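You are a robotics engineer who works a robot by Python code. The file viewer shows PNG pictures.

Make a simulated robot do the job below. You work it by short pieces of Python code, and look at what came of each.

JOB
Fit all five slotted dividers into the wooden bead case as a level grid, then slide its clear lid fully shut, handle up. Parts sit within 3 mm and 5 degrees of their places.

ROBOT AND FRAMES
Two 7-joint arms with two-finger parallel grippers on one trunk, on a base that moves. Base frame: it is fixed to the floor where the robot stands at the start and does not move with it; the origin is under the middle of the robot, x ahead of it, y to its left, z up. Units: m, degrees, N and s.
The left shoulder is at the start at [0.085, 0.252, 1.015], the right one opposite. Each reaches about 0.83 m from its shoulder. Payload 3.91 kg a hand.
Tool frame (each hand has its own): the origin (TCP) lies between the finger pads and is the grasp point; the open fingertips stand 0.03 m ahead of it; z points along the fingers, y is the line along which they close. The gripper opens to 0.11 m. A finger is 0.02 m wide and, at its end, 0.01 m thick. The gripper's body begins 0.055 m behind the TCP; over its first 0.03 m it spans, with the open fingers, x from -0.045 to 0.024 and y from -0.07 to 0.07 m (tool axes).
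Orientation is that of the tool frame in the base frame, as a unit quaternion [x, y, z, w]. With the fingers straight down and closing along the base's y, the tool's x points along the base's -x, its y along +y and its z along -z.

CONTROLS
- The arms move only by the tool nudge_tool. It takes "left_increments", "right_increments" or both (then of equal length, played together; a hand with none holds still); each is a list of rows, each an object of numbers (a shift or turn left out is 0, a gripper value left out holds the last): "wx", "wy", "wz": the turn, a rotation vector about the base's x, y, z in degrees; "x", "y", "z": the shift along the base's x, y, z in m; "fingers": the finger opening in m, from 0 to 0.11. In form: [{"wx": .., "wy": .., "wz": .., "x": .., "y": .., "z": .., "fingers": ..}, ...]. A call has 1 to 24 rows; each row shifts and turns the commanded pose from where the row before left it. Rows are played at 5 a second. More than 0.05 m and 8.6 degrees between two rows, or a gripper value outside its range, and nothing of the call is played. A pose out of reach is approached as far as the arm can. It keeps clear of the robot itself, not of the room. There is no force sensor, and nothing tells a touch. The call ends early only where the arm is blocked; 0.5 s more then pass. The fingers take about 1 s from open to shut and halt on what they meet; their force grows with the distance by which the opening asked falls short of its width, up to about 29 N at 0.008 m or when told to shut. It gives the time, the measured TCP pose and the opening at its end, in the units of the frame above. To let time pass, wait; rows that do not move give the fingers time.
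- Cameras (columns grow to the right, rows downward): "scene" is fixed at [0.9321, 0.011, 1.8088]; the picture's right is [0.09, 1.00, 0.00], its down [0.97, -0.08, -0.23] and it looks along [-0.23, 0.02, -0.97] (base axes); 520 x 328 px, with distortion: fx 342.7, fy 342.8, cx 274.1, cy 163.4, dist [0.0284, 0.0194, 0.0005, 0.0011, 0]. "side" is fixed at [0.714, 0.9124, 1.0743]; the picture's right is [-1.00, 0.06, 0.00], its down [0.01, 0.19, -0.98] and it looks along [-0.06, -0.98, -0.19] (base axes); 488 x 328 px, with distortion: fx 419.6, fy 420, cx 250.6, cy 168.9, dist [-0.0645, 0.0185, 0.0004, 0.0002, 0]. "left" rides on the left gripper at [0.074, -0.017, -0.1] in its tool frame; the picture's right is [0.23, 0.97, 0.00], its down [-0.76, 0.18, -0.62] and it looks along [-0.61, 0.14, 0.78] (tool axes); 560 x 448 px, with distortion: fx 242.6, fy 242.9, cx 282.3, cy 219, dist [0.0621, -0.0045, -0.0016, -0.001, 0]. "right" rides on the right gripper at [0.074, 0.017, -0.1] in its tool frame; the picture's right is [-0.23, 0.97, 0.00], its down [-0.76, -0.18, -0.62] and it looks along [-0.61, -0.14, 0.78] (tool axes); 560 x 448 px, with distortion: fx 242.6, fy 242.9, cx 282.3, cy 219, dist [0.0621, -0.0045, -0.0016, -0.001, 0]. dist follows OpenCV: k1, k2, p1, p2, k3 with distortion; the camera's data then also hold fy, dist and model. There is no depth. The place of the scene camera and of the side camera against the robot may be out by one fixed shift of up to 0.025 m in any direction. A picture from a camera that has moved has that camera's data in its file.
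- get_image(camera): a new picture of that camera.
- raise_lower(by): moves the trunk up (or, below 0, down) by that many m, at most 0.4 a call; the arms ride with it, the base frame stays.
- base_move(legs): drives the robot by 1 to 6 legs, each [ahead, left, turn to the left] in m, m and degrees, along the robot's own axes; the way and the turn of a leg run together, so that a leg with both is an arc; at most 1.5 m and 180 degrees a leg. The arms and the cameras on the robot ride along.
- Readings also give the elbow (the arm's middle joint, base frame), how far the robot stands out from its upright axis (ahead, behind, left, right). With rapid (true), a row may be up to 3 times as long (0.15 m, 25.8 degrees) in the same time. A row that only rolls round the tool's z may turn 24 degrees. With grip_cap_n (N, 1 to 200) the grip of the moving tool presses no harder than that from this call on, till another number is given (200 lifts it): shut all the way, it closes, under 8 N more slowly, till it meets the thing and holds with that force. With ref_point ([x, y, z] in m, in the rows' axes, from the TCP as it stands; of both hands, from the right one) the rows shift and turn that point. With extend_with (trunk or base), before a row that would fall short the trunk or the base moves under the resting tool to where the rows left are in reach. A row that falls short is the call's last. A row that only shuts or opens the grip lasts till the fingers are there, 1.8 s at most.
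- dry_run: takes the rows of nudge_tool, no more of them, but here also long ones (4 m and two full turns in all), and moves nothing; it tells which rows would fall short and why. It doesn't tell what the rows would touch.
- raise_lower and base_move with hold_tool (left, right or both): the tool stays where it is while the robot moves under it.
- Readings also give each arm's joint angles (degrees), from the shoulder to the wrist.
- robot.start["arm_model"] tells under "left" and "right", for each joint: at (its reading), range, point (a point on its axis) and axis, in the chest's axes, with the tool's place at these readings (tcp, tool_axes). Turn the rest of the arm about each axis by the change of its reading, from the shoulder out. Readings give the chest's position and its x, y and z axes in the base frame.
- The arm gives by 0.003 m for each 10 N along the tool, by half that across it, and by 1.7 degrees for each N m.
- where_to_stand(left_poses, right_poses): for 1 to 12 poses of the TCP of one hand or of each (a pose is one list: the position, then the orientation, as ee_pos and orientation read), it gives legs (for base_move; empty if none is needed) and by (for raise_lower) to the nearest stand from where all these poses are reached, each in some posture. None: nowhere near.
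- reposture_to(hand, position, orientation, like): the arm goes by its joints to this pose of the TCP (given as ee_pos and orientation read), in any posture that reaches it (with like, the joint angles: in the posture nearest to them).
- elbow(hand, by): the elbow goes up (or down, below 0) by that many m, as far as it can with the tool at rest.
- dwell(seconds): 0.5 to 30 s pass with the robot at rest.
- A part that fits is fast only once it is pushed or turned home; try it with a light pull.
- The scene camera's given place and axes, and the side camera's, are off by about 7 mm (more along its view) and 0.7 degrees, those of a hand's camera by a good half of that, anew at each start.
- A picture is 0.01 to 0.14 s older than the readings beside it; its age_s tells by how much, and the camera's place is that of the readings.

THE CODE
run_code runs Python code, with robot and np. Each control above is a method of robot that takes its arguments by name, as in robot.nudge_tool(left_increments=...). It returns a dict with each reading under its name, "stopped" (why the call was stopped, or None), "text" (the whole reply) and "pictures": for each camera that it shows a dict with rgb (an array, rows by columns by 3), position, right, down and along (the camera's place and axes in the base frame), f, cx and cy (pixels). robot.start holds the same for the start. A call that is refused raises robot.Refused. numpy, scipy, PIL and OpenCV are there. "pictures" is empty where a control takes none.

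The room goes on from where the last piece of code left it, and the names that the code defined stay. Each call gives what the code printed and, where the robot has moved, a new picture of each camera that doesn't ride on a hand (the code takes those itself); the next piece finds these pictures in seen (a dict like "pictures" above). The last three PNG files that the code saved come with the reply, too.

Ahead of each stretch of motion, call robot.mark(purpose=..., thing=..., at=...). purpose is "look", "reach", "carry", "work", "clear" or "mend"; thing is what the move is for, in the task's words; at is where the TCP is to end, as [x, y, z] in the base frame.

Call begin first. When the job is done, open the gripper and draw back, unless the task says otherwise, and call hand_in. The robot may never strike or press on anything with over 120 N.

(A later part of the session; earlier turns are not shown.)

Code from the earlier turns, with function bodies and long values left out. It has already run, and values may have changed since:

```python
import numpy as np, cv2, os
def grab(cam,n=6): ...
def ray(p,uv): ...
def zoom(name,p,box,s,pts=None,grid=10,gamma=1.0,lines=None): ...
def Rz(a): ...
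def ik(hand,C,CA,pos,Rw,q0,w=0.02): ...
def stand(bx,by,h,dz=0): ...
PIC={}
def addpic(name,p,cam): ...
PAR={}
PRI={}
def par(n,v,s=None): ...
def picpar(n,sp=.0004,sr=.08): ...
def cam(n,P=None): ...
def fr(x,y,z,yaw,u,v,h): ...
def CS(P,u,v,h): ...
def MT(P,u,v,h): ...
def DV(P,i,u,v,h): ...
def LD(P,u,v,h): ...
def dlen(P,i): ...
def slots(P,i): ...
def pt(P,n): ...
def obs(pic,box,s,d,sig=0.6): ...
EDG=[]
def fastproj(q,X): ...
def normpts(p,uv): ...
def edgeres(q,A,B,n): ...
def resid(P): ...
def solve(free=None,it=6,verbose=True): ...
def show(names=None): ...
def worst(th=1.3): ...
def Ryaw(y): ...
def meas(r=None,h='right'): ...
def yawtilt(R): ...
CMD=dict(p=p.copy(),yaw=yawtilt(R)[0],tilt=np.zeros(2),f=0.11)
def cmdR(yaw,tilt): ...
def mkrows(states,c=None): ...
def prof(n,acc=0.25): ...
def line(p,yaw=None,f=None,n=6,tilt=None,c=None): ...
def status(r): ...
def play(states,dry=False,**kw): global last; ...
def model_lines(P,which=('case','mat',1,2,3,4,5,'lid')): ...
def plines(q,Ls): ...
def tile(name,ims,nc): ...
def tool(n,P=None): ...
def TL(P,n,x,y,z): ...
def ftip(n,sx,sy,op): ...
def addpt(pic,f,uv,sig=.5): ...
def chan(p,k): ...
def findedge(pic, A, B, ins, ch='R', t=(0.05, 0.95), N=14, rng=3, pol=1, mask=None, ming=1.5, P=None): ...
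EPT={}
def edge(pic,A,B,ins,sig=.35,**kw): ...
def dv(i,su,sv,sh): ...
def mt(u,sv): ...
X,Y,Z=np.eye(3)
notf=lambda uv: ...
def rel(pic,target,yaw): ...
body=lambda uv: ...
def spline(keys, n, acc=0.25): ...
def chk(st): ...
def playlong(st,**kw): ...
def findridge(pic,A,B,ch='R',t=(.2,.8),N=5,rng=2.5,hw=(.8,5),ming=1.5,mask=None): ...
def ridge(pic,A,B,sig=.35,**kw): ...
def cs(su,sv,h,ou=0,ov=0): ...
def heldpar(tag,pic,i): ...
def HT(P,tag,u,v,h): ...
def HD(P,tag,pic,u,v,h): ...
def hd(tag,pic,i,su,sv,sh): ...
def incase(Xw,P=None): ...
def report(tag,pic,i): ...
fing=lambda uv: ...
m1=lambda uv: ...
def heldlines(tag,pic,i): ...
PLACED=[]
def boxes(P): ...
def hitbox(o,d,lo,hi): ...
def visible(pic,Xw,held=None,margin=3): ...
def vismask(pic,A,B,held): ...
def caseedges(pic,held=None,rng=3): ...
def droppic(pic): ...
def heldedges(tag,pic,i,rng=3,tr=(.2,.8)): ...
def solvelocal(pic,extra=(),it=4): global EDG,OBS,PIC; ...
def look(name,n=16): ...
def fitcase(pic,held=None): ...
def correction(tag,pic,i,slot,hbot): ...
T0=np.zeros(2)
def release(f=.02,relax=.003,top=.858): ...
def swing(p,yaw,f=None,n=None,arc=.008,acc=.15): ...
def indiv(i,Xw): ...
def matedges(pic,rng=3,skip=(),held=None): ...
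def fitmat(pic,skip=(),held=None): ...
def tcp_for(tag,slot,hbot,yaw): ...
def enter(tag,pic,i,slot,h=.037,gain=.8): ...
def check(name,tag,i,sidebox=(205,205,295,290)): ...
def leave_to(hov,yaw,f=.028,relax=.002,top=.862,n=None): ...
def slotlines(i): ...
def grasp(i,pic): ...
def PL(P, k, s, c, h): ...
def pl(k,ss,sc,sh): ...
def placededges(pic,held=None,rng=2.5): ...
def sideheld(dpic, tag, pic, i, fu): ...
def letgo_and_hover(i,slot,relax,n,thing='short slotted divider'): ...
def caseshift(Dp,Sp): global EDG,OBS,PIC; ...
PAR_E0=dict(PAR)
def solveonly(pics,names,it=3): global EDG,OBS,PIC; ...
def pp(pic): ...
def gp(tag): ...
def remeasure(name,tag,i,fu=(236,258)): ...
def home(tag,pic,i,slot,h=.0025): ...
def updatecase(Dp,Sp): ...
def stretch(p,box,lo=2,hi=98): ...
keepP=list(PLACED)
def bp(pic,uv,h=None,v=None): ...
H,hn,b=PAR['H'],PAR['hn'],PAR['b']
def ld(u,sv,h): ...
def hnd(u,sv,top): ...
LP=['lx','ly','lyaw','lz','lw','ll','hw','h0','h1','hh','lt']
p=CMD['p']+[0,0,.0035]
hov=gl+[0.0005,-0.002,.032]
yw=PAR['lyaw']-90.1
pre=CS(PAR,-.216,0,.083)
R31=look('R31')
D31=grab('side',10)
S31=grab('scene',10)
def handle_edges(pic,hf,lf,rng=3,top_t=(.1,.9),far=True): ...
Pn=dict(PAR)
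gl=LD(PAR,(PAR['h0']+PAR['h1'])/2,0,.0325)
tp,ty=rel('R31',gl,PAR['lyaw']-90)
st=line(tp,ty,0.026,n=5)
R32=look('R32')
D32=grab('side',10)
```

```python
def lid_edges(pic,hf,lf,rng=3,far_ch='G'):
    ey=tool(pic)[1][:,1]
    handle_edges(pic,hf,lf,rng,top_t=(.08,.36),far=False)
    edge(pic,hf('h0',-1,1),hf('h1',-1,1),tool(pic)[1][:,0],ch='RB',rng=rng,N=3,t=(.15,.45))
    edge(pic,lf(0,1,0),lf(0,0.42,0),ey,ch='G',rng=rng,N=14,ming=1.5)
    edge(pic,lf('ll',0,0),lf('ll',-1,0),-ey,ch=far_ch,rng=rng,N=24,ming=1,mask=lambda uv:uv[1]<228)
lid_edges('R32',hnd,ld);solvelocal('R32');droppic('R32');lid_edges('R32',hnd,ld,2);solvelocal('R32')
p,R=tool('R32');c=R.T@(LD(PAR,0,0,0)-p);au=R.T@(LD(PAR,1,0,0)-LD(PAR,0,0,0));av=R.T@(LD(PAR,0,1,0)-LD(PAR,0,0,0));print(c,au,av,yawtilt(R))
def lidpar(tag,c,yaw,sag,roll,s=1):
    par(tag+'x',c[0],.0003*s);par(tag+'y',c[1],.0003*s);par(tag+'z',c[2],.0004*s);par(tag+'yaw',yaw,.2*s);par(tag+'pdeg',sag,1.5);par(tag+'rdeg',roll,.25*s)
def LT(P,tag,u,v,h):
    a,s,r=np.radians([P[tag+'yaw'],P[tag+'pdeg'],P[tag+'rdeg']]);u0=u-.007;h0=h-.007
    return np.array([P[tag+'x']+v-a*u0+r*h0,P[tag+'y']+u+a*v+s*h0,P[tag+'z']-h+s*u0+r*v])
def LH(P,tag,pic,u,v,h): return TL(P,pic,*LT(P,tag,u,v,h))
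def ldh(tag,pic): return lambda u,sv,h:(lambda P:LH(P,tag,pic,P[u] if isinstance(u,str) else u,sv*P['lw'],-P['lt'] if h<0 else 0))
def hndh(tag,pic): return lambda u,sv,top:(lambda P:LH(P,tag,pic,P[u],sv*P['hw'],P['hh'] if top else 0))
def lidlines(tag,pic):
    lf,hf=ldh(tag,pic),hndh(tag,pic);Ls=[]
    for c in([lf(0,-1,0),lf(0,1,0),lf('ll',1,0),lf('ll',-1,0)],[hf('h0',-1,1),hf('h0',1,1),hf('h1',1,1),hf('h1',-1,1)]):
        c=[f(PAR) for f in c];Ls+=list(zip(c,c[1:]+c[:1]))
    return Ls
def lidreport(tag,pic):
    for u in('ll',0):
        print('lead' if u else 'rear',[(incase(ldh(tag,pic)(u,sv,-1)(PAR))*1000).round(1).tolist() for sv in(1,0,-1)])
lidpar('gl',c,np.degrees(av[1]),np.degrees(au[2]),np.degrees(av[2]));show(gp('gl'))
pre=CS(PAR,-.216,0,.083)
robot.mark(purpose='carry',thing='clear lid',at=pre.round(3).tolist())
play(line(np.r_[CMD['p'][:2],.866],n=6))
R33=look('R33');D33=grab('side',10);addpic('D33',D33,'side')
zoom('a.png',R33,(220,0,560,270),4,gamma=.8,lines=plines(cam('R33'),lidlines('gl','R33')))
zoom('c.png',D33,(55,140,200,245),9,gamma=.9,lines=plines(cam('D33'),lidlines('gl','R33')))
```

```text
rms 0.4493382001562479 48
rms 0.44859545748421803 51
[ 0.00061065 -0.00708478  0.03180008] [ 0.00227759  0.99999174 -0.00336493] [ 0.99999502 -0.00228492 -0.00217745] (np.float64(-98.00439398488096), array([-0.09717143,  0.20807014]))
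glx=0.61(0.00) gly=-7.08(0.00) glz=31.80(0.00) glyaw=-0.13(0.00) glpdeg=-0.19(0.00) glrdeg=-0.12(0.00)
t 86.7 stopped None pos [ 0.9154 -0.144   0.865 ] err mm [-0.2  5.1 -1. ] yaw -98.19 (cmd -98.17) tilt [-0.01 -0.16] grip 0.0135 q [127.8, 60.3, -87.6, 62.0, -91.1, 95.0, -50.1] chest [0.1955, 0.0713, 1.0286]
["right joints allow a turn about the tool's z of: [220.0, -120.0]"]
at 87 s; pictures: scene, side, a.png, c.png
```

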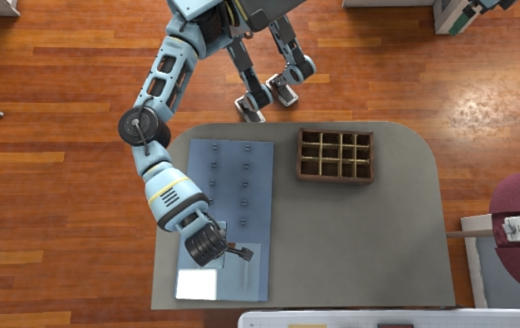

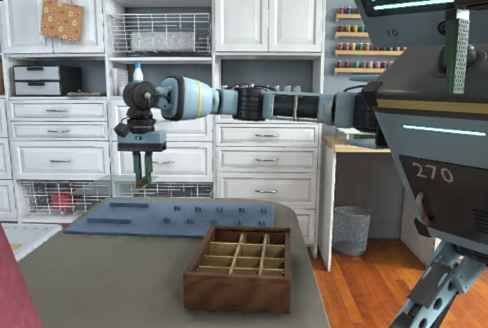

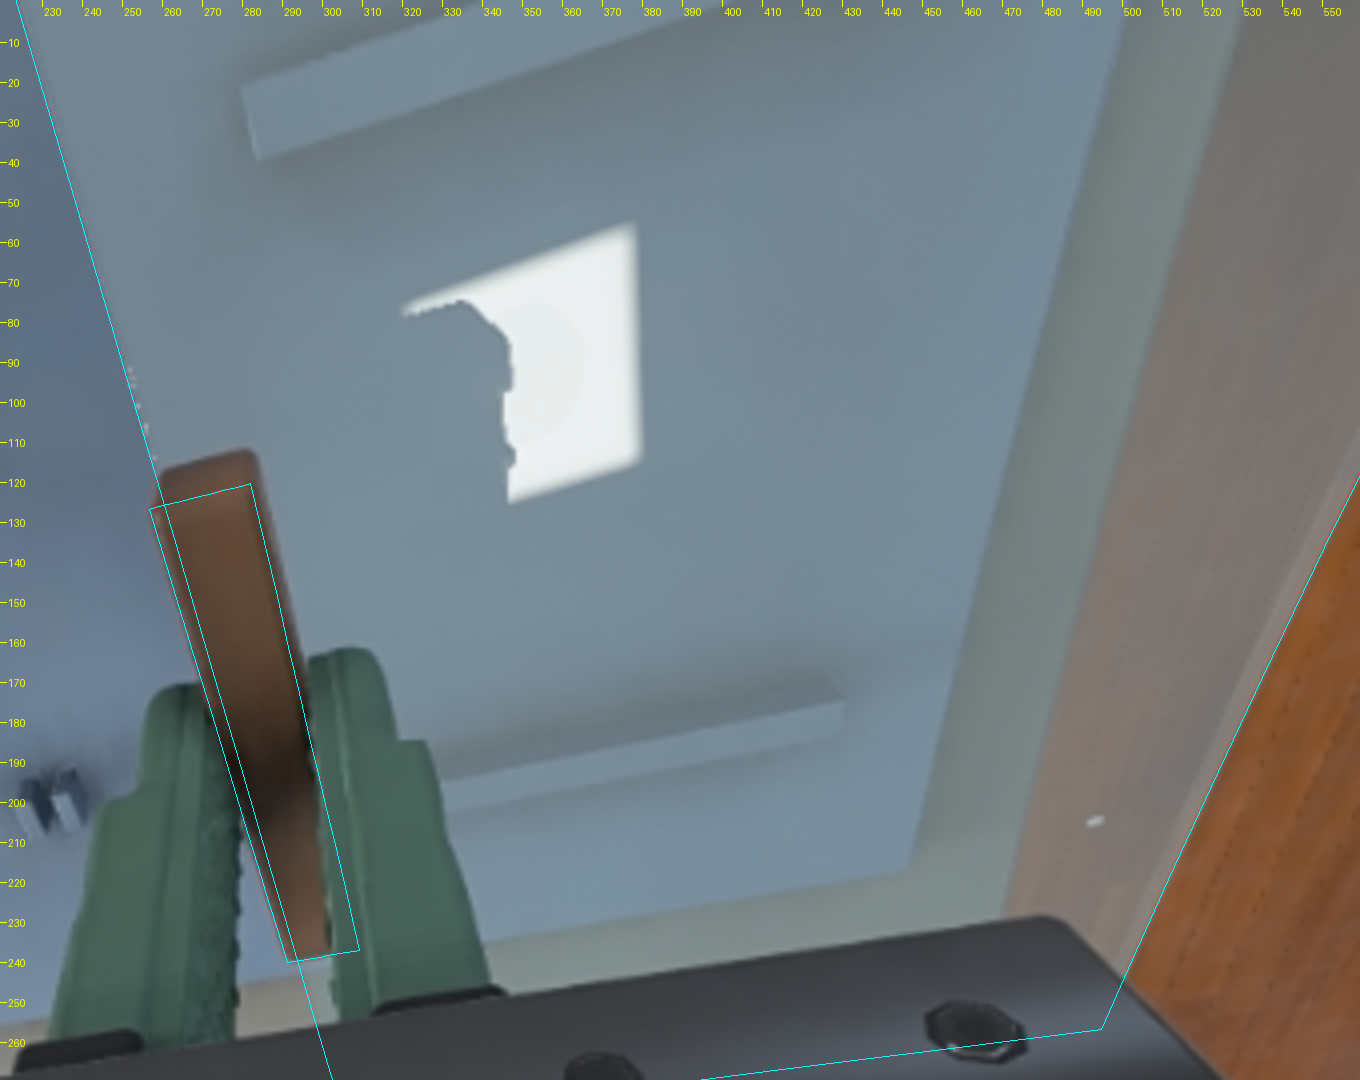

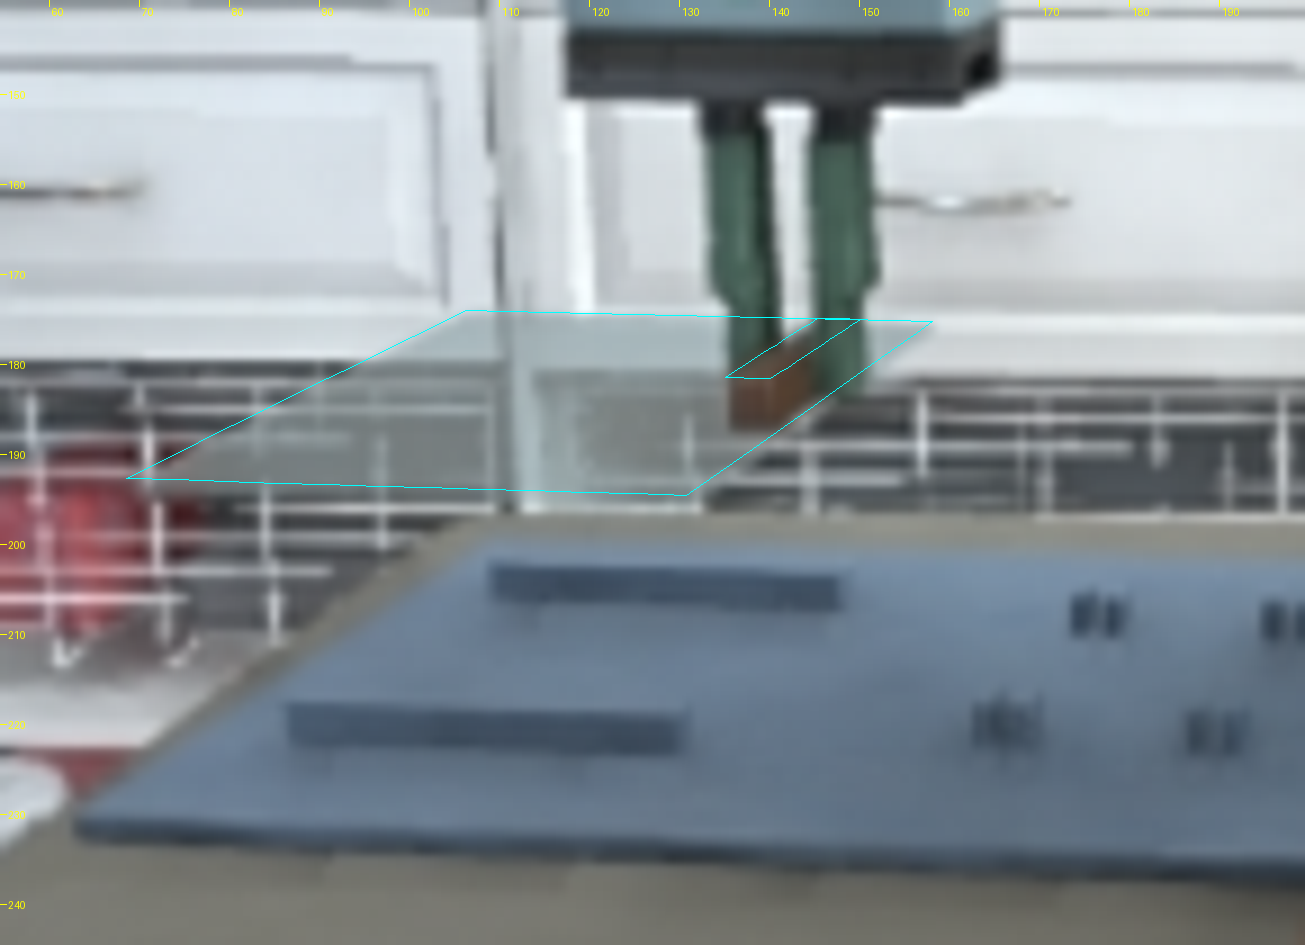

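```python
lid_edges('R33',hndh('gl','R33'),ldh('gl','R33'),3,'B');solveonly(['R33'],gp('gl'));show(gp('gl'))
def lid_tcp(tag,ulead,hbot,yaw): return CS(PAR,ulead,0,hbot)-Ryaw(yaw)@LT(PAR,tag,PAR['ll'],0,-PAR['lt'])
yw=PAR['cyaw']-90+PAR['glyaw']
hv=lid_tcp('gl',-.092,.050,yw)-np.array([-.0005,.003,-.0005]);print(hv,yw)
st=spline([(np.r_[hv[:2],.866],yw),(hv,yw)],24,acc=.25);chk(st)
for s in st[-8:]: print((incase(s[0]+Ryaw(s[1])@LT(PAR,'gl',PAR['ll'],0,-PAR['lt']))*1000).round(1))
end=lid_tcp('gl',.07,.047,yw)
play(st,dry=True);play([st[-1],(end,yw,T0,None)],dry=True)
```

```text
rms 0.46416477566964437 51
glx=0.59(0.13) gly=-7.08(0.11) glz=31.87(0.25) glyaw=-0.07(0.11) glpdeg=-0.26(0.12) glrdeg=-0.13(0.19)
[0.44935975 0.24885655 0.83304346] -99.11856583060396
24 max step 0.0359 max turn 0.06
[  3.3 -60.1  83.5]
[-27.3 -41.5  83.5]
[-55.4 -24.5  83.5]
[-76.4 -11.7  81.2]
[-86.6  -5.6  72.2]
[-90.3  -3.3  61.6]
[-91.   -2.9  53.5]
[-91.   -2.9  50.5]
every row is in reach
every row is in reach
at 87 s; pictures: scene, side
```

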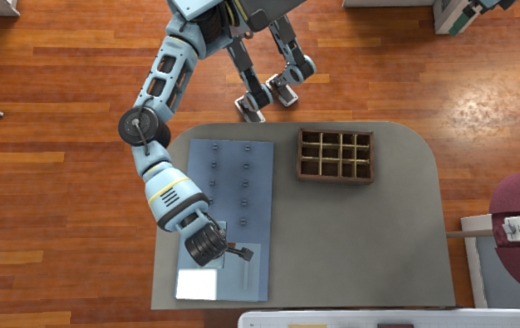

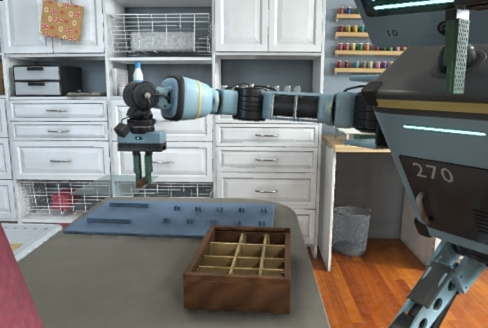

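```python
play(st)
R34=look('R34',20);D34=grab('side',16);addpic('D34',D34,'side');S34=grab('scene',16);addpic('S34',S34,'scene');L34=grab('left',24);addpic('L34',L34,'left');picpar('L34',.001,.2)
lidreport('gl','R34')
CL=lambda: model_lines(PAR,('case',))[:12]
tile('a.png',[zoom(None,R34,(400,0,560,290),4,gamma=.7),zoom(None,R34,(400,0,560,290),4,gamma=.7,lines=plines(cam('R34'),lidlines('gl','R34')+CL()))],2)
tile('b.png',[zoom(None,D34,(240,205,420,300),8,gamma=.7),zoom(None,D34,(240,205,420,300),8,gamma=.7,lines=plines(cam('D34'),lidlines('gl','R34')+CL()))],1)
tile('c.png',[zoom(None,L34,(0,0,200,150),5,gamma=.7),zoom(None,L34,(0,0,200,150),5,gamma=.7,lines=plines(cam('L34'),lidlines('gl','R34')+CL())),zoom(None,S34,(280,70,390,160),8,gamma=.7),zoom(None,S34,(280,70,390,160),8,gamma=.7,lines=plines(cam('S34'),lidlines('gl','R34')+CL()))],2)
```

```text
t 91.7 stopped None pos [0.4485 0.252  0.83  ] err mm [-0.9  3.1 -3. ] yaw -99.24 (cmd -99.12) tilt [0. 0.] grip 0.0134 q [128.2, 9.2, -91.8, 112.5, -87.4, 87.6, 52.4] chest [0.1959, 0.0711, 1.0254]
["right joints allow a turn about the tool's z of: [120.0, -220.0]"]
lead [[-92.5, 107.3, 49.4], [-92.6, -0.0, 49.3], [-92.7, -107.4, 49.2]]
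rear [[-241.6, 107.4, 48.8], [-241.7, 0.1, 48.7], [-241.8, -107.3, 48.6]]
at 92 s; pictures: scene, side, a.png, b.png, c.png
```

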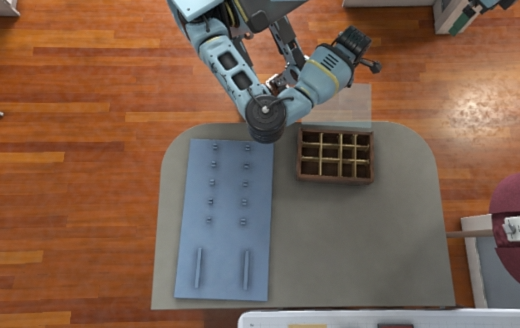

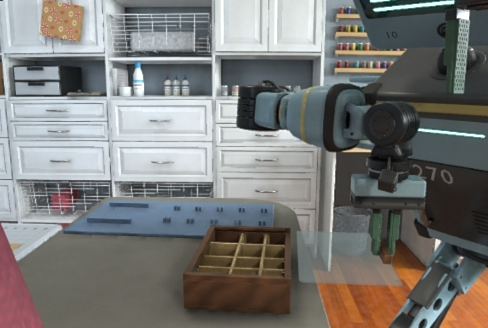

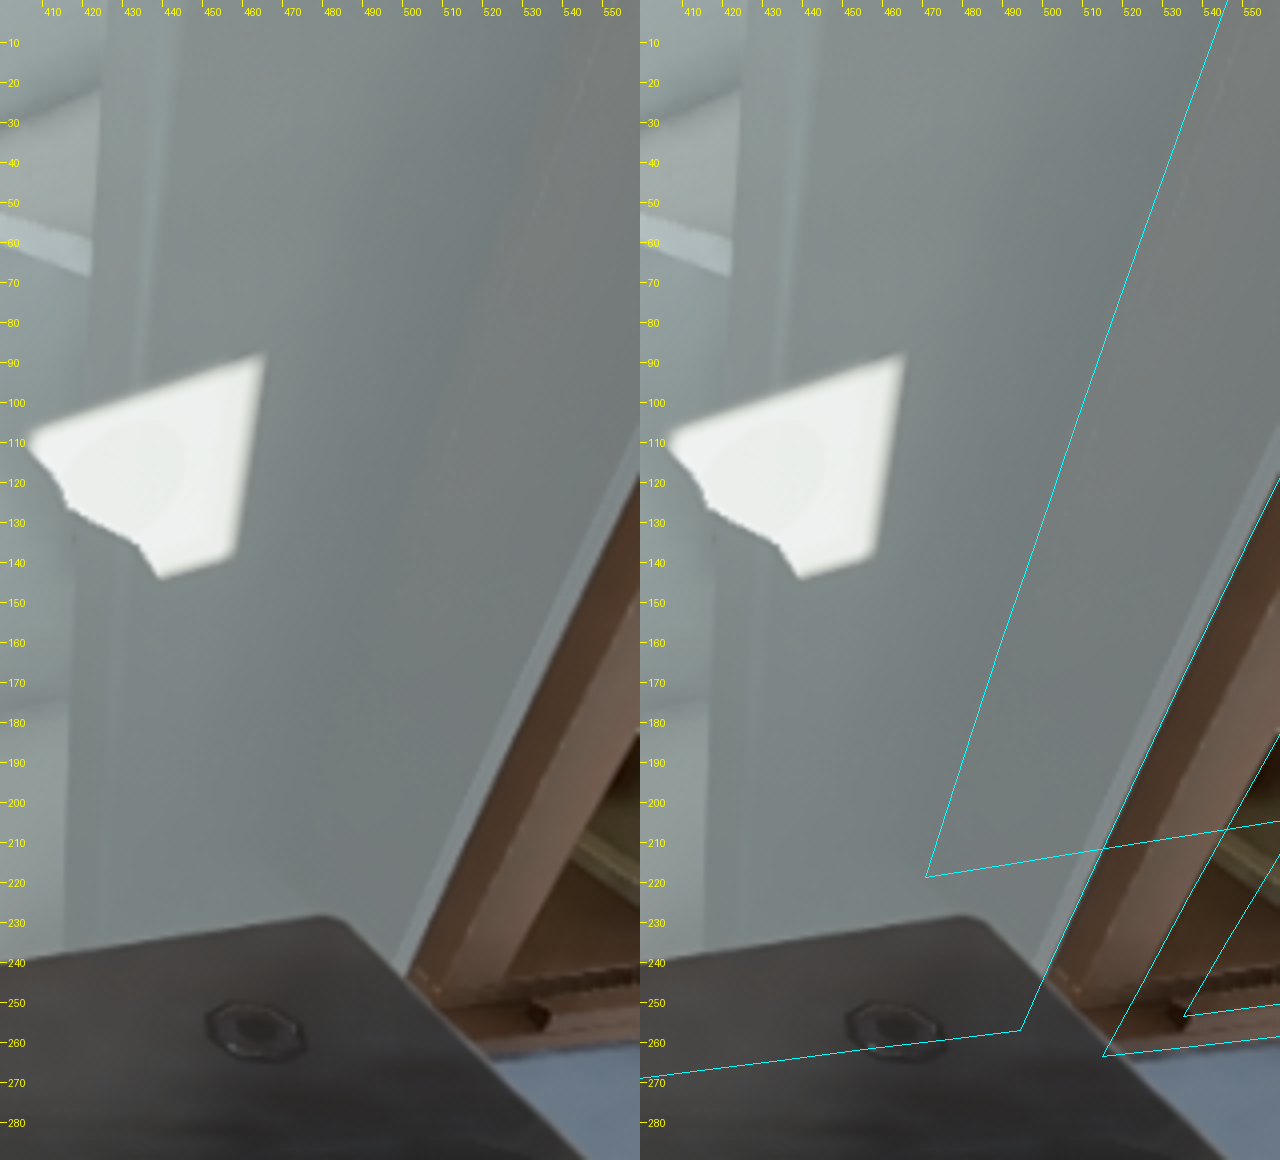

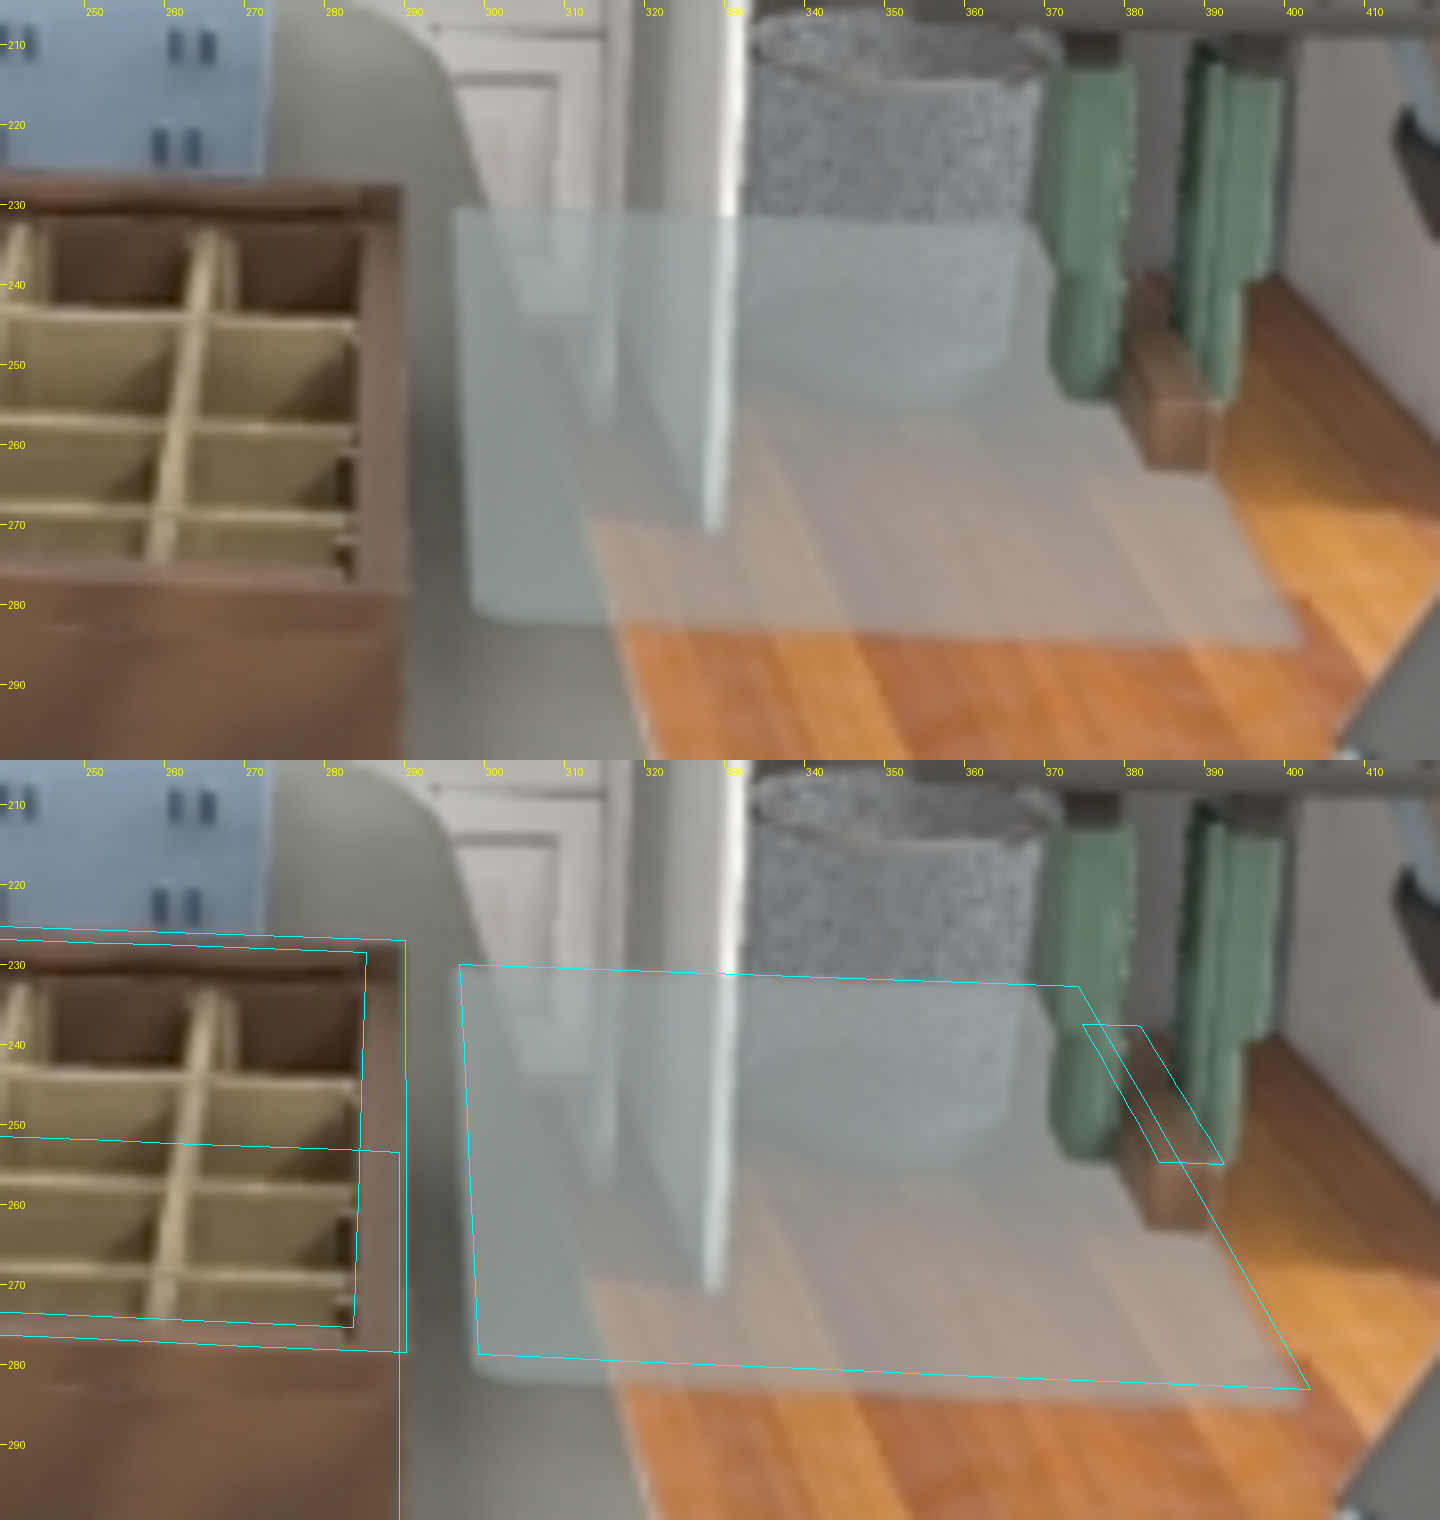

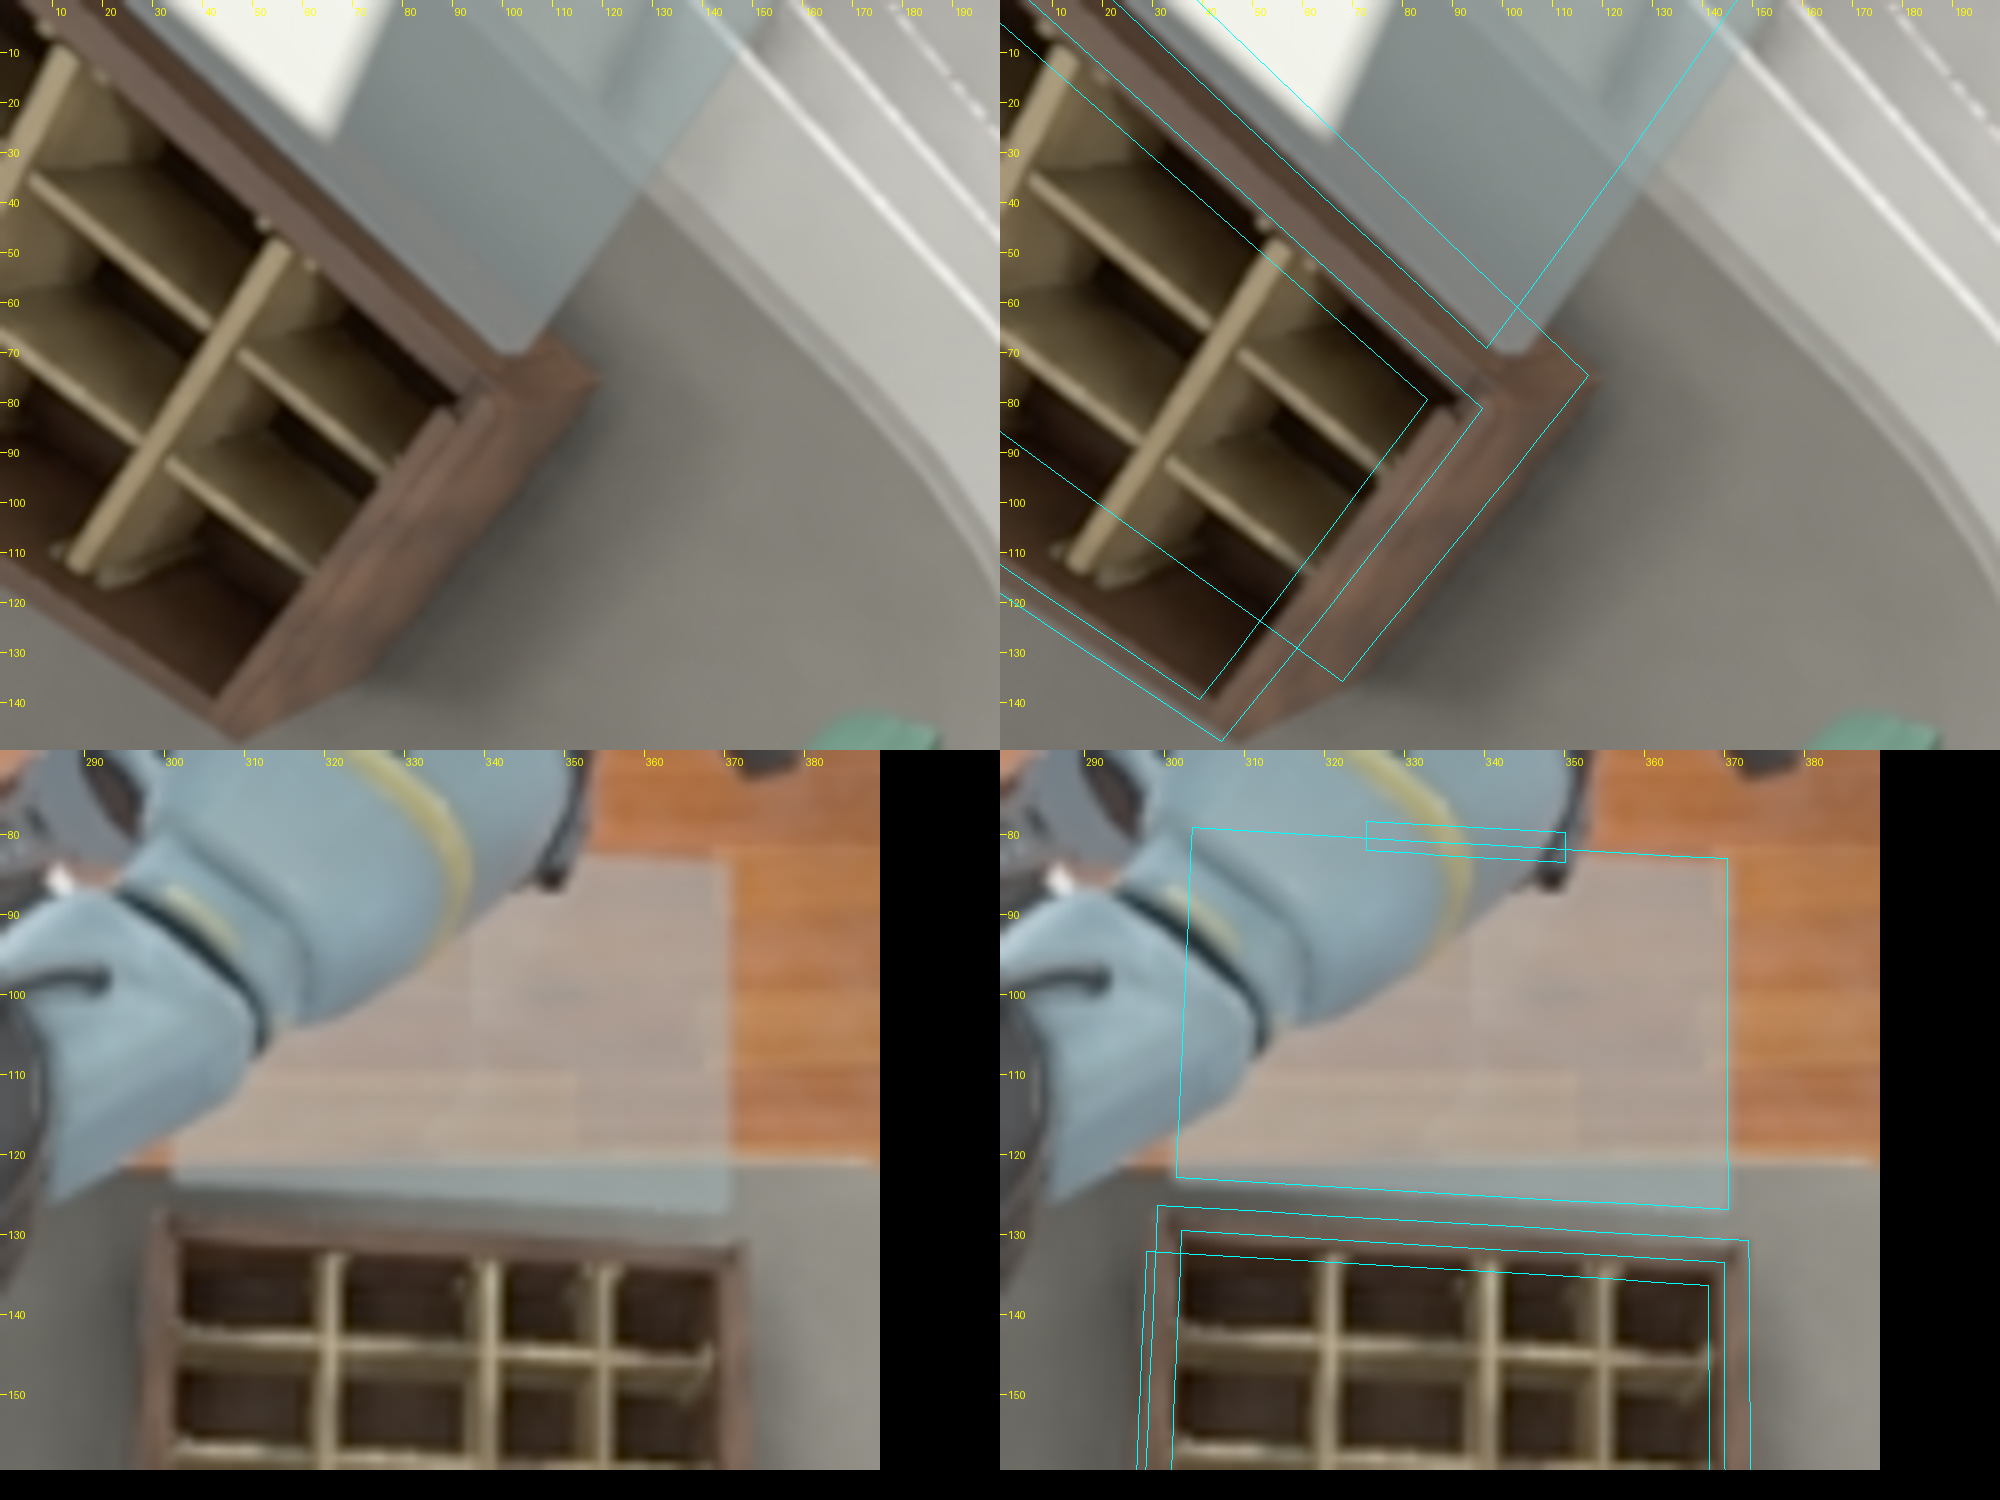

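```python
U=Rz(PAR['cyaw'])@X;V=Rz(PAR['cyaw'])@Y
def cpt(u,v,h): return lambda P:CS(P,u,v,P[h] if isinstance(h,str) else h)
def leftcase(L,rng=3,near=True):
    edge(L,cs(1,-1,'H',1),cs(1,1,'H',1),U,ch='B',t=(.75,.97),N=8,rng=rng)
    edge(L,cs(1,-1,'H'),cs(1,1,'H'),U,ch='R',t=(.75,.97),N=8,rng=rng)
    edge(L,cs(-1,1,0,0,1),cs(1,1,0,0,1),-V,ch='RB',rng=rng,N=10)
    edge(L,cs(-1,1,'H'),cs(1,1,'H'),V,ch='R',t=(.65,.95),N=6,rng=rng)
    edge(L,cs(1,1,0,1,1),cs(1,1,'H',1,1),-U,ch='RB',rng=rng,N=5,t=(.2,.8))
    if near: edge(L,cs(-1,-1,'hn'),cs(-1,1,'hn'),-U,ch='R',t=(.6,.97),N=14,rng=rng)
    for k,ss in(('v3',-1),('v2',-1)): edge(L,pl(k,1,ss,1),pl(k,-1,ss,1),V,ch='G',N=14,rng=rng,ming=6)
    for k in('u1','u2'): edge(L,pl(k,1,1,1),pl(k,0,1,1),-U,ch='G',N=14,rng=rng,ming=6)
for i in range(3): PRI[f'L34_p{i}']=(0,.003);PRI[f'L34_r{i}']=(0,np.radians(.3))
leftcase('L34',4.5);solvelocal('L34');droppic('L34');leftcase('L34',2);solvelocal('L34')
lf,hf=ldh('gl','R34'),hndh('gl','R34')
edge('L34',lf('ll',1,0),lf('ll',-1,0),-U,ch='B',t=(.04,.42),N=14,rng=3)
edge('L34',lf(0,1,-1),lf('ll',1,-1),-V,ch='RB',pol=-1,t=(.45,.94),N=14,rng=4.5)
edge('D34',lf(0,1,-1),lf('ll',1,-1),Z,ch='B',t=(.05,.95),N=24,rng=2.5)
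edge('D34',lf(0,-1,0),lf('ll',-1,0),-Z,ch='RB',pol=-1,t=(.1,.95),N=24,rng=2.5,ming=1)
edge('D34',lf('ll',1,0),lf('ll',-1,0),-U,ch='B',t=(.08,.92),N=14,rng=2)
edge('D34',lf(0,1,0),lf(0,0,0),U,ch='B',t=(.08,.55),N=6,rng=2.5)
edge('S34',lf(0,1,0),lf('ll',1,0),-V,ch='B',t=(.05,.93),N=16,rng=2,sig=.25)
edge('S34',lf(0,-1,0),lf('ll',-1,0),V,ch='B',t=(.88,.95),N=2,rng=2)
edge('S34',lf('ll',1,0),lf('ll',-1,0),-U,ch='B',t=(.08,.92),N=16,rng=2,sig=.3)
edge('S34',lf(0,1,0),lf(0,0,0),U,ch='B',t=(.08,.45),N=6,rng=2)
edge('R34',cs(-1,-1,'hn'),cs(-1,1,'hn'),-U,ch='R',t=(.02,.25),N=14,rng=3)
edge('R34',cs(-1,-1,'H',1,1),cs(1,-1,'H',1,1),-V,ch='B',t=(.04,.2),N=8,rng=3.5)
edge('R34',cs(-1,-1,0,1,1),cs(-1,1,0,1,1),U,ch='RB',t=(.1,.6),N=14,rng=3,ming=.3,sig=.7)
lid_edges('R34',hf,lf,3,'B')
for k in gp('gl'): PRI[k]=(PAR[k],PRI[k][1] if k!='glpdeg' else .4)
PRI['lw']=(.108,.001);PRI['ll']=(.1491,.0005)
for k,s in(('cx',.0003),('cy',.0004),('cyaw',.1)): PRI[k]=(PAR[k],s)
FREE=pp('R34')+pp('L34')+gp('gl')+['lw','ll','cx','cy','cyaw']
solveonly(['R34','L34','D34','S34'],FREE);show(FREE);lidreport('gl','R34');print(yawtilt(tool('R34')[1]),tool('R34')[0]-CMD['p'])
for pic,A,B,n,sig in EDG:
    if pic in('R34','L34','D34','S34'):
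        r=edgeres(cam(pic),pt(PAR,A),pt(PAR,B),n);print(pic,len(r),round(r.mean(),2),round(r.std(),2),end=' | ')
tile('a.png',[zoom(None,R34,(440,100,560,290),5,gamma=.7,lines=plines(cam('R34'),lidlines('gl','R34')+CL()),pts=EPT['R34']),zoom(None,L34,(0,0,170,150),6,gamma=.7,lines=plines(cam('L34'),lidlines('gl','R34')+CL()),pts=EPT['L34'])],2)
zoom('b.png',D34,(240,205,420,300),8,gamma=.7,lines=plines(cam('D34'),lidlines('gl','R34')+CL()),pts=EPT['D34'])
```

```text
rms 0.5339728342263922 81
rms 0.5309506704731072 84
rms 0.5514904213548885 296
R34_p0=1.35(0.39) R34_p1=-0.65(0.40) R34_p2=0.47(0.40) R34_r0=-0.15(0.11) R34_r1=0.00(0.10) R34_r2=0.09(0.09) L34_p0=-1.22(1.21) L34_p1=-1.52(1.68) L34_p2=-0.12(1.32) L34_r0=-0.03(0.17) L34_r1=0.20(0.14) L34_r2=0.23(0.16) glx=0.62(0.12) gly=-7.33(0.10) glz=31.77(0.31) glyaw=0.08(0.10) glpdeg=-0.18(0.15) glrdeg=0.02(0.14) lw=108.74(0.35) ll=149.29(0.27) cx=680.33(0.25) cy=215.23(0.32) cyaw=-9.02(0.09)
lead [[-91.2, 109.2, 48.3], [-91.5, 0.4, 48.2], [-91.8, -108.3, 48.0]]
rear [[-240.5, 109.6, 48.0], [-240.8, 0.8, 47.8], [-241.1, -107.9, 47.7]]
(np.float64(-99.09969640334158), array([0.09909113, 0.02702831])) [ 0.00038784  0.00313601 -0.00212788]
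L34 6 -0.04 0.06 | L34 7 -0.42 0.05 | L34 10 -0.25 0.09 | L34 6 -0.02 0.05 | L34 5 -0.08 0.04 | L34 14 0.32 0.6 | L34 14 -0.41 0.14 | L34 3 0.03 0.06 | L34 10 0.05 0.07 | L34 9 -0.29 0.08 | L34 12 0.12 0.09 | L34 14 -0.09 0.18 | D34 24 0.24 0.17 | D34 24 0.1 0.21 | D34 14 -0.13 0.09 | D34 6 -0.19 0.14 | S34 16 -0.0 0.07 | S34 2 0.05 0.2 | S34 16 -0.11 0.11 | S34 6 0.03 0.05 | R34 14 0.13 0.1 | R34 6 0.02 0.21 | R34 14 -0.4 0.14 | R34 5 0.07 0.3 | R34 8 1.07 0.92 | R34 5 -0.02 0.01 | R34 9 -0.25 0.09 | R34 17 -0.0 0.13 |
at 92 s; pictures: b.png
```

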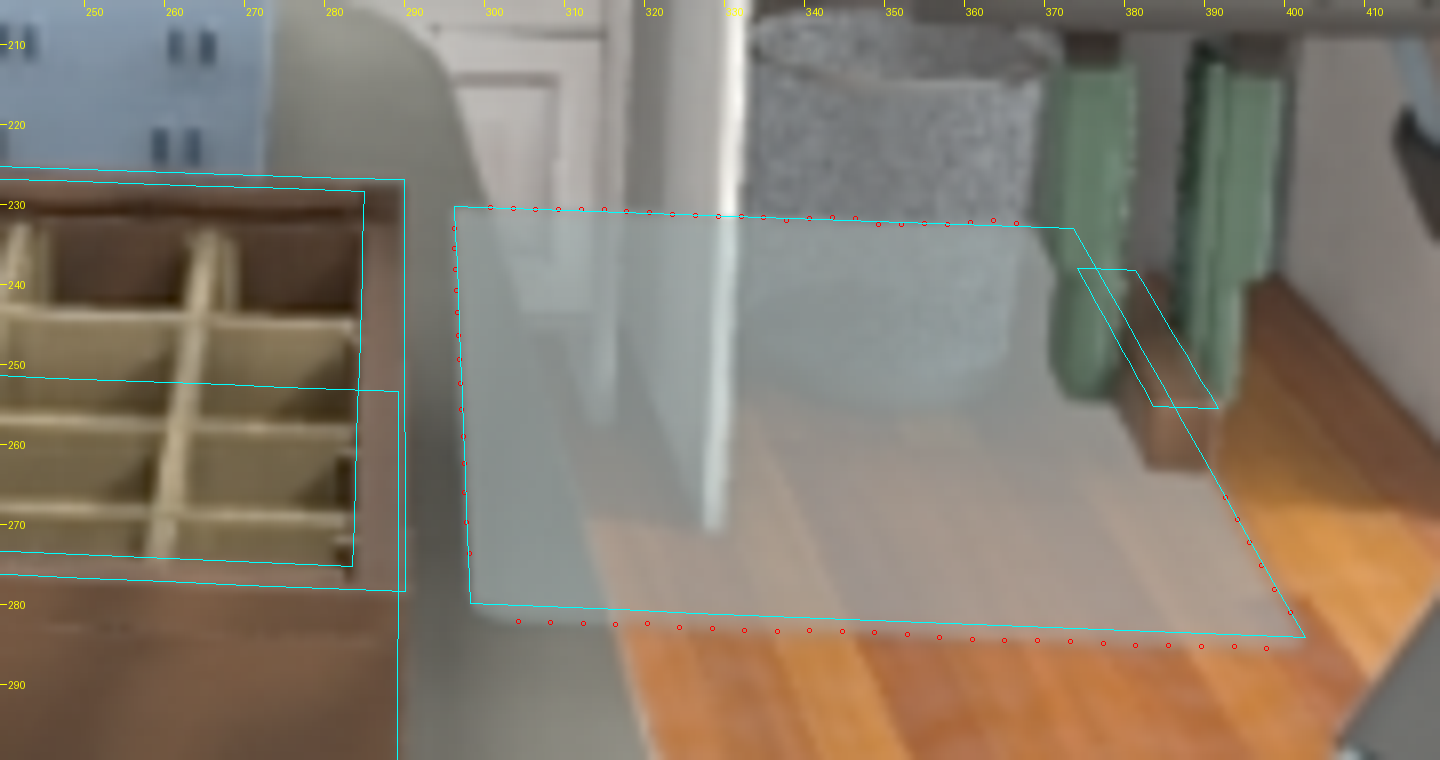

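```python
def lidstate(pic):
    f=ldh('gl',pic);L=incase(f('ll',0,-1)(PAR));Rr=incase(f(0,0,-1)(PAR));return L,Rr,np.degrees(np.arctan2(L[1]-Rr[1],L[0]-Rr[0]))
def lidlook(k,free_case=False,pics=True):
    Rn,Dn,Sn,Ln=[c+str(k) for c in 'RDSL']
    look(Rn,16);addpic(Dn,grab('side',12),'side');addpic(Sn,grab('scene',12),'scene');addpic(Ln,grab('left',16),'left');picpar(Ln,.003,.3)
    for a,b in zip(pp(Ln),pp('L34')): PAR[a]=PAR[b]
    for i in range(3): PRI[f'{Rn}_p{i}']=(0,.001)
    lf,hf=ldh('gl',Rn),hndh('gl',Rn);U=Rz(PAR['cyaw'])@X;V=Rz(PAR['cyaw'])@Y
    FREE=pp(Rn)+pp(Ln)+gp('gl')+['cx','cy','cyaw']
    for n in gp('gl'): PRI[n]=(PAR[n],PRI[n][1])
    for n,s in(('cx',.0008),('cy',.0006),('cyaw',.2)): PRI[n]=(PAR[n],s)
    old=np.array([PAR['cx']*1000,PAR['cy']*1000,PAR['cyaw']])
    for rng in(3.5,2):
        for p in(Rn,Dn,Sn,Ln): droppic(p)
        L,Rr,_=lidstate(Rn);out=(-(PAR['a']+PAR['w'])-Rr[0])/PAR['ll']   # share of the lid still outside
        leftcase(Ln,rng,near=False)
        edge(Ln,lf('ll',1,0),lf('ll',-1,0),-U,ch='B',t=(.06,.42),N=14,rng=rng)
        if out>.5: edge(Ln,lf(0,1,-1),lf('ll',1,-1),-V,ch='RB',pol=-1,t=(max(.05,out-.45),out-.05),N=14,rng=rng)
        if out>.15:
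            edge(Dn,lf(0,1,-1),lf('ll',1,-1),Z,ch='B',t=(.03,out-.05),N=20,rng=min(rng,2.5))
            edge(Dn,lf(0,-1,0),lf('ll',-1,0),-Z,ch='RB',pol=-1,t=(.12,out-.04),N=20,rng=min(rng,2.5),ming=1,mask=lambda uv:uv[0]<fastproj(cam(Dn),TL(PAR,Rn,0,.022,0))[0][0]-3)
            edge(Sn,lf(0,1,0),lf('ll',1,0),-V,ch='B',t=(.05,out-.04),N=14,rng=2,sig=.25,ming=3)
        edge(Dn,lf('ll',1,0),lf('ll',-1,0),-U,ch='B',t=(.15,.9),N=14,rng=2,ming=3)
        edge(Dn,lf(0,1,0),lf(0,0,0),U,ch='B',t=(.08,.55),N=6,rng=2)
        edge(Dn,cs(1,1,0,1,1),cs(1,1,'H',1,1),U,ch='B',rng=2,N=8,t=(.3,.9))
        edge(Dn,cs(-1,1,0,1,1),cs(-1,1,'H',1,1),-U,ch='B',rng=2,N=8,t=(.2,.7))
        edge(Dn,cs(1,-1,'H',1,1),cs(1,1,'H',1,1),U,ch='B',rng=2,N=12,t=(.35,.9))
        m=vismask(Rn,cs(-1,-1,'hn'),cs(-1,1,'hn'),None)
        if m: edge(Rn,cs(-1,-1,'hn'),cs(-1,1,'hn'),-U,ch='R',N=30,rng=rng,mask=m,t=(.02,.9))
        m=vismask(Rn,cs(-1,-1,'H',1,1),cs(1,-1,'H',1,1),None)
        if m: edge(Rn,cs(-1,-1,'H',1,1),cs(1,-1,'H',1,1),-V,ch='B',N=30,rng=rng,mask=m,t=(.03,.97))
        placededges(Rn,None,rng)
        handle_edges(Rn,hf,lf,rng,top_t=(.08,.36),far=False)
        edge(Rn,lf('ll',0,0),lf('ll',-1,0),-U,ch='B',rng=rng,N=24,ming=2,mask=lambda uv:uv[1]<228)
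        solveonly([Rn,Dn,Sn,Ln],FREE,it=2)
    lidreport('gl',Rn);show(gp('gl'));print('case moved',(np.array([PAR['cx']*1000,PAR['cy']*1000,PAR['cyaw']])-old).round(2),'tool-cmd',((tool(Rn)[0]-CMD['p'])*1000).round(2),yawtilt(tool(Rn)[1]),'lid yaw',round(lidstate(Rn)[2],2))
    Ls=lidlines('gl',Rn)[:4]
    zoom('a.png',PIC[Rn],(220,0,560,290),4,gamma=.7,lines=plines(cam(Rn),Ls),pts=EPT[Rn])
    zoom('b.png',PIC[Dn],(175,205,420,320),6,gamma=.7)
    tile('c.png',[zoom(None,PIC[Ln],(0,0,170,155),5,gamma=.7),zoom(None,PIC[Sn],(280,85,390,190),7,gamma=.7)],2)
def lidpath(pic,pts,dyaw=0):
    # pts: (u, v, h) of the lid's lower front edge; the handle follows straight behind it
    L,Rr,a=lidstate(pic);Rw=Rz(PAR['cyaw']);st=[]
    for u,v,h in pts:
        d=np.array([u,v,h])-L;d[1]-=np.radians(dyaw)*.142
        st.append((CMD['p']+Rw@d,CMD['yaw']+dyaw,CMD['tilt'].copy(),None))
    return st
L,Rr,a=lidstate('R34');print(L,Rr,a)
robot.mark(purpose='work',thing='clear lid',at=lid_tcp('gl',.0697,.047,CMD['yaw']).round(3).tolist())
play(lidpath('R34',[(-.089,0,.0484),(-.084,0,.0484),(-.078,0,.0482),(-.074,0,.0475),(-.0725,0,.0468)],dyaw=-a*.7))
lidlook(35)
```

```text
[-0.09152127  0.00042927  0.0481647 ] [-0.24081051  0.0008288   0.04781608] -0.15333788964700548
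t 93.0 stopped None pos [0.4666 0.2484 0.8309] err mm [-1.4  3.2 -0.8] yaw -99.24 (cmd -99.01) tilt [0. 0.] grip 0.0134 q [128.0, 11.7, -91.8, 112.0, -87.6, 87.8, 49.5] chest [0.1959, 0.0711, 1.0254]
["right joints allow a turn about the tool's z of: [120.0, -220.0]"]
rms 0.7594376313115742 242
rms 0.5963915471312494 240
lead [[-72.1, 109.3, 47.7], [-73.3, 0.5, 47.4], [-74.5, -108.2, 47.1]]
rear [[-221.4, 110.9, 47.7], [-222.6, 2.2, 47.5], [-223.8, -106.6, 47.2]]
glx=0.71(0.12) gly=-7.54(0.11) glz=31.36(0.32) glyaw=0.00(0.14) glpdeg=-0.12(0.15) glrdeg=-0.12(0.14)
case moved [ 0.65 -0.49  0.39] tool-cmd [ 0.59  3.14 -1.55] (np.float64(-99.24976283283658), array([0.05786943, 0.14217605])) lid yaw -0.62
at 93 s; pictures: scene, side, a.png, b.png, c.png
```

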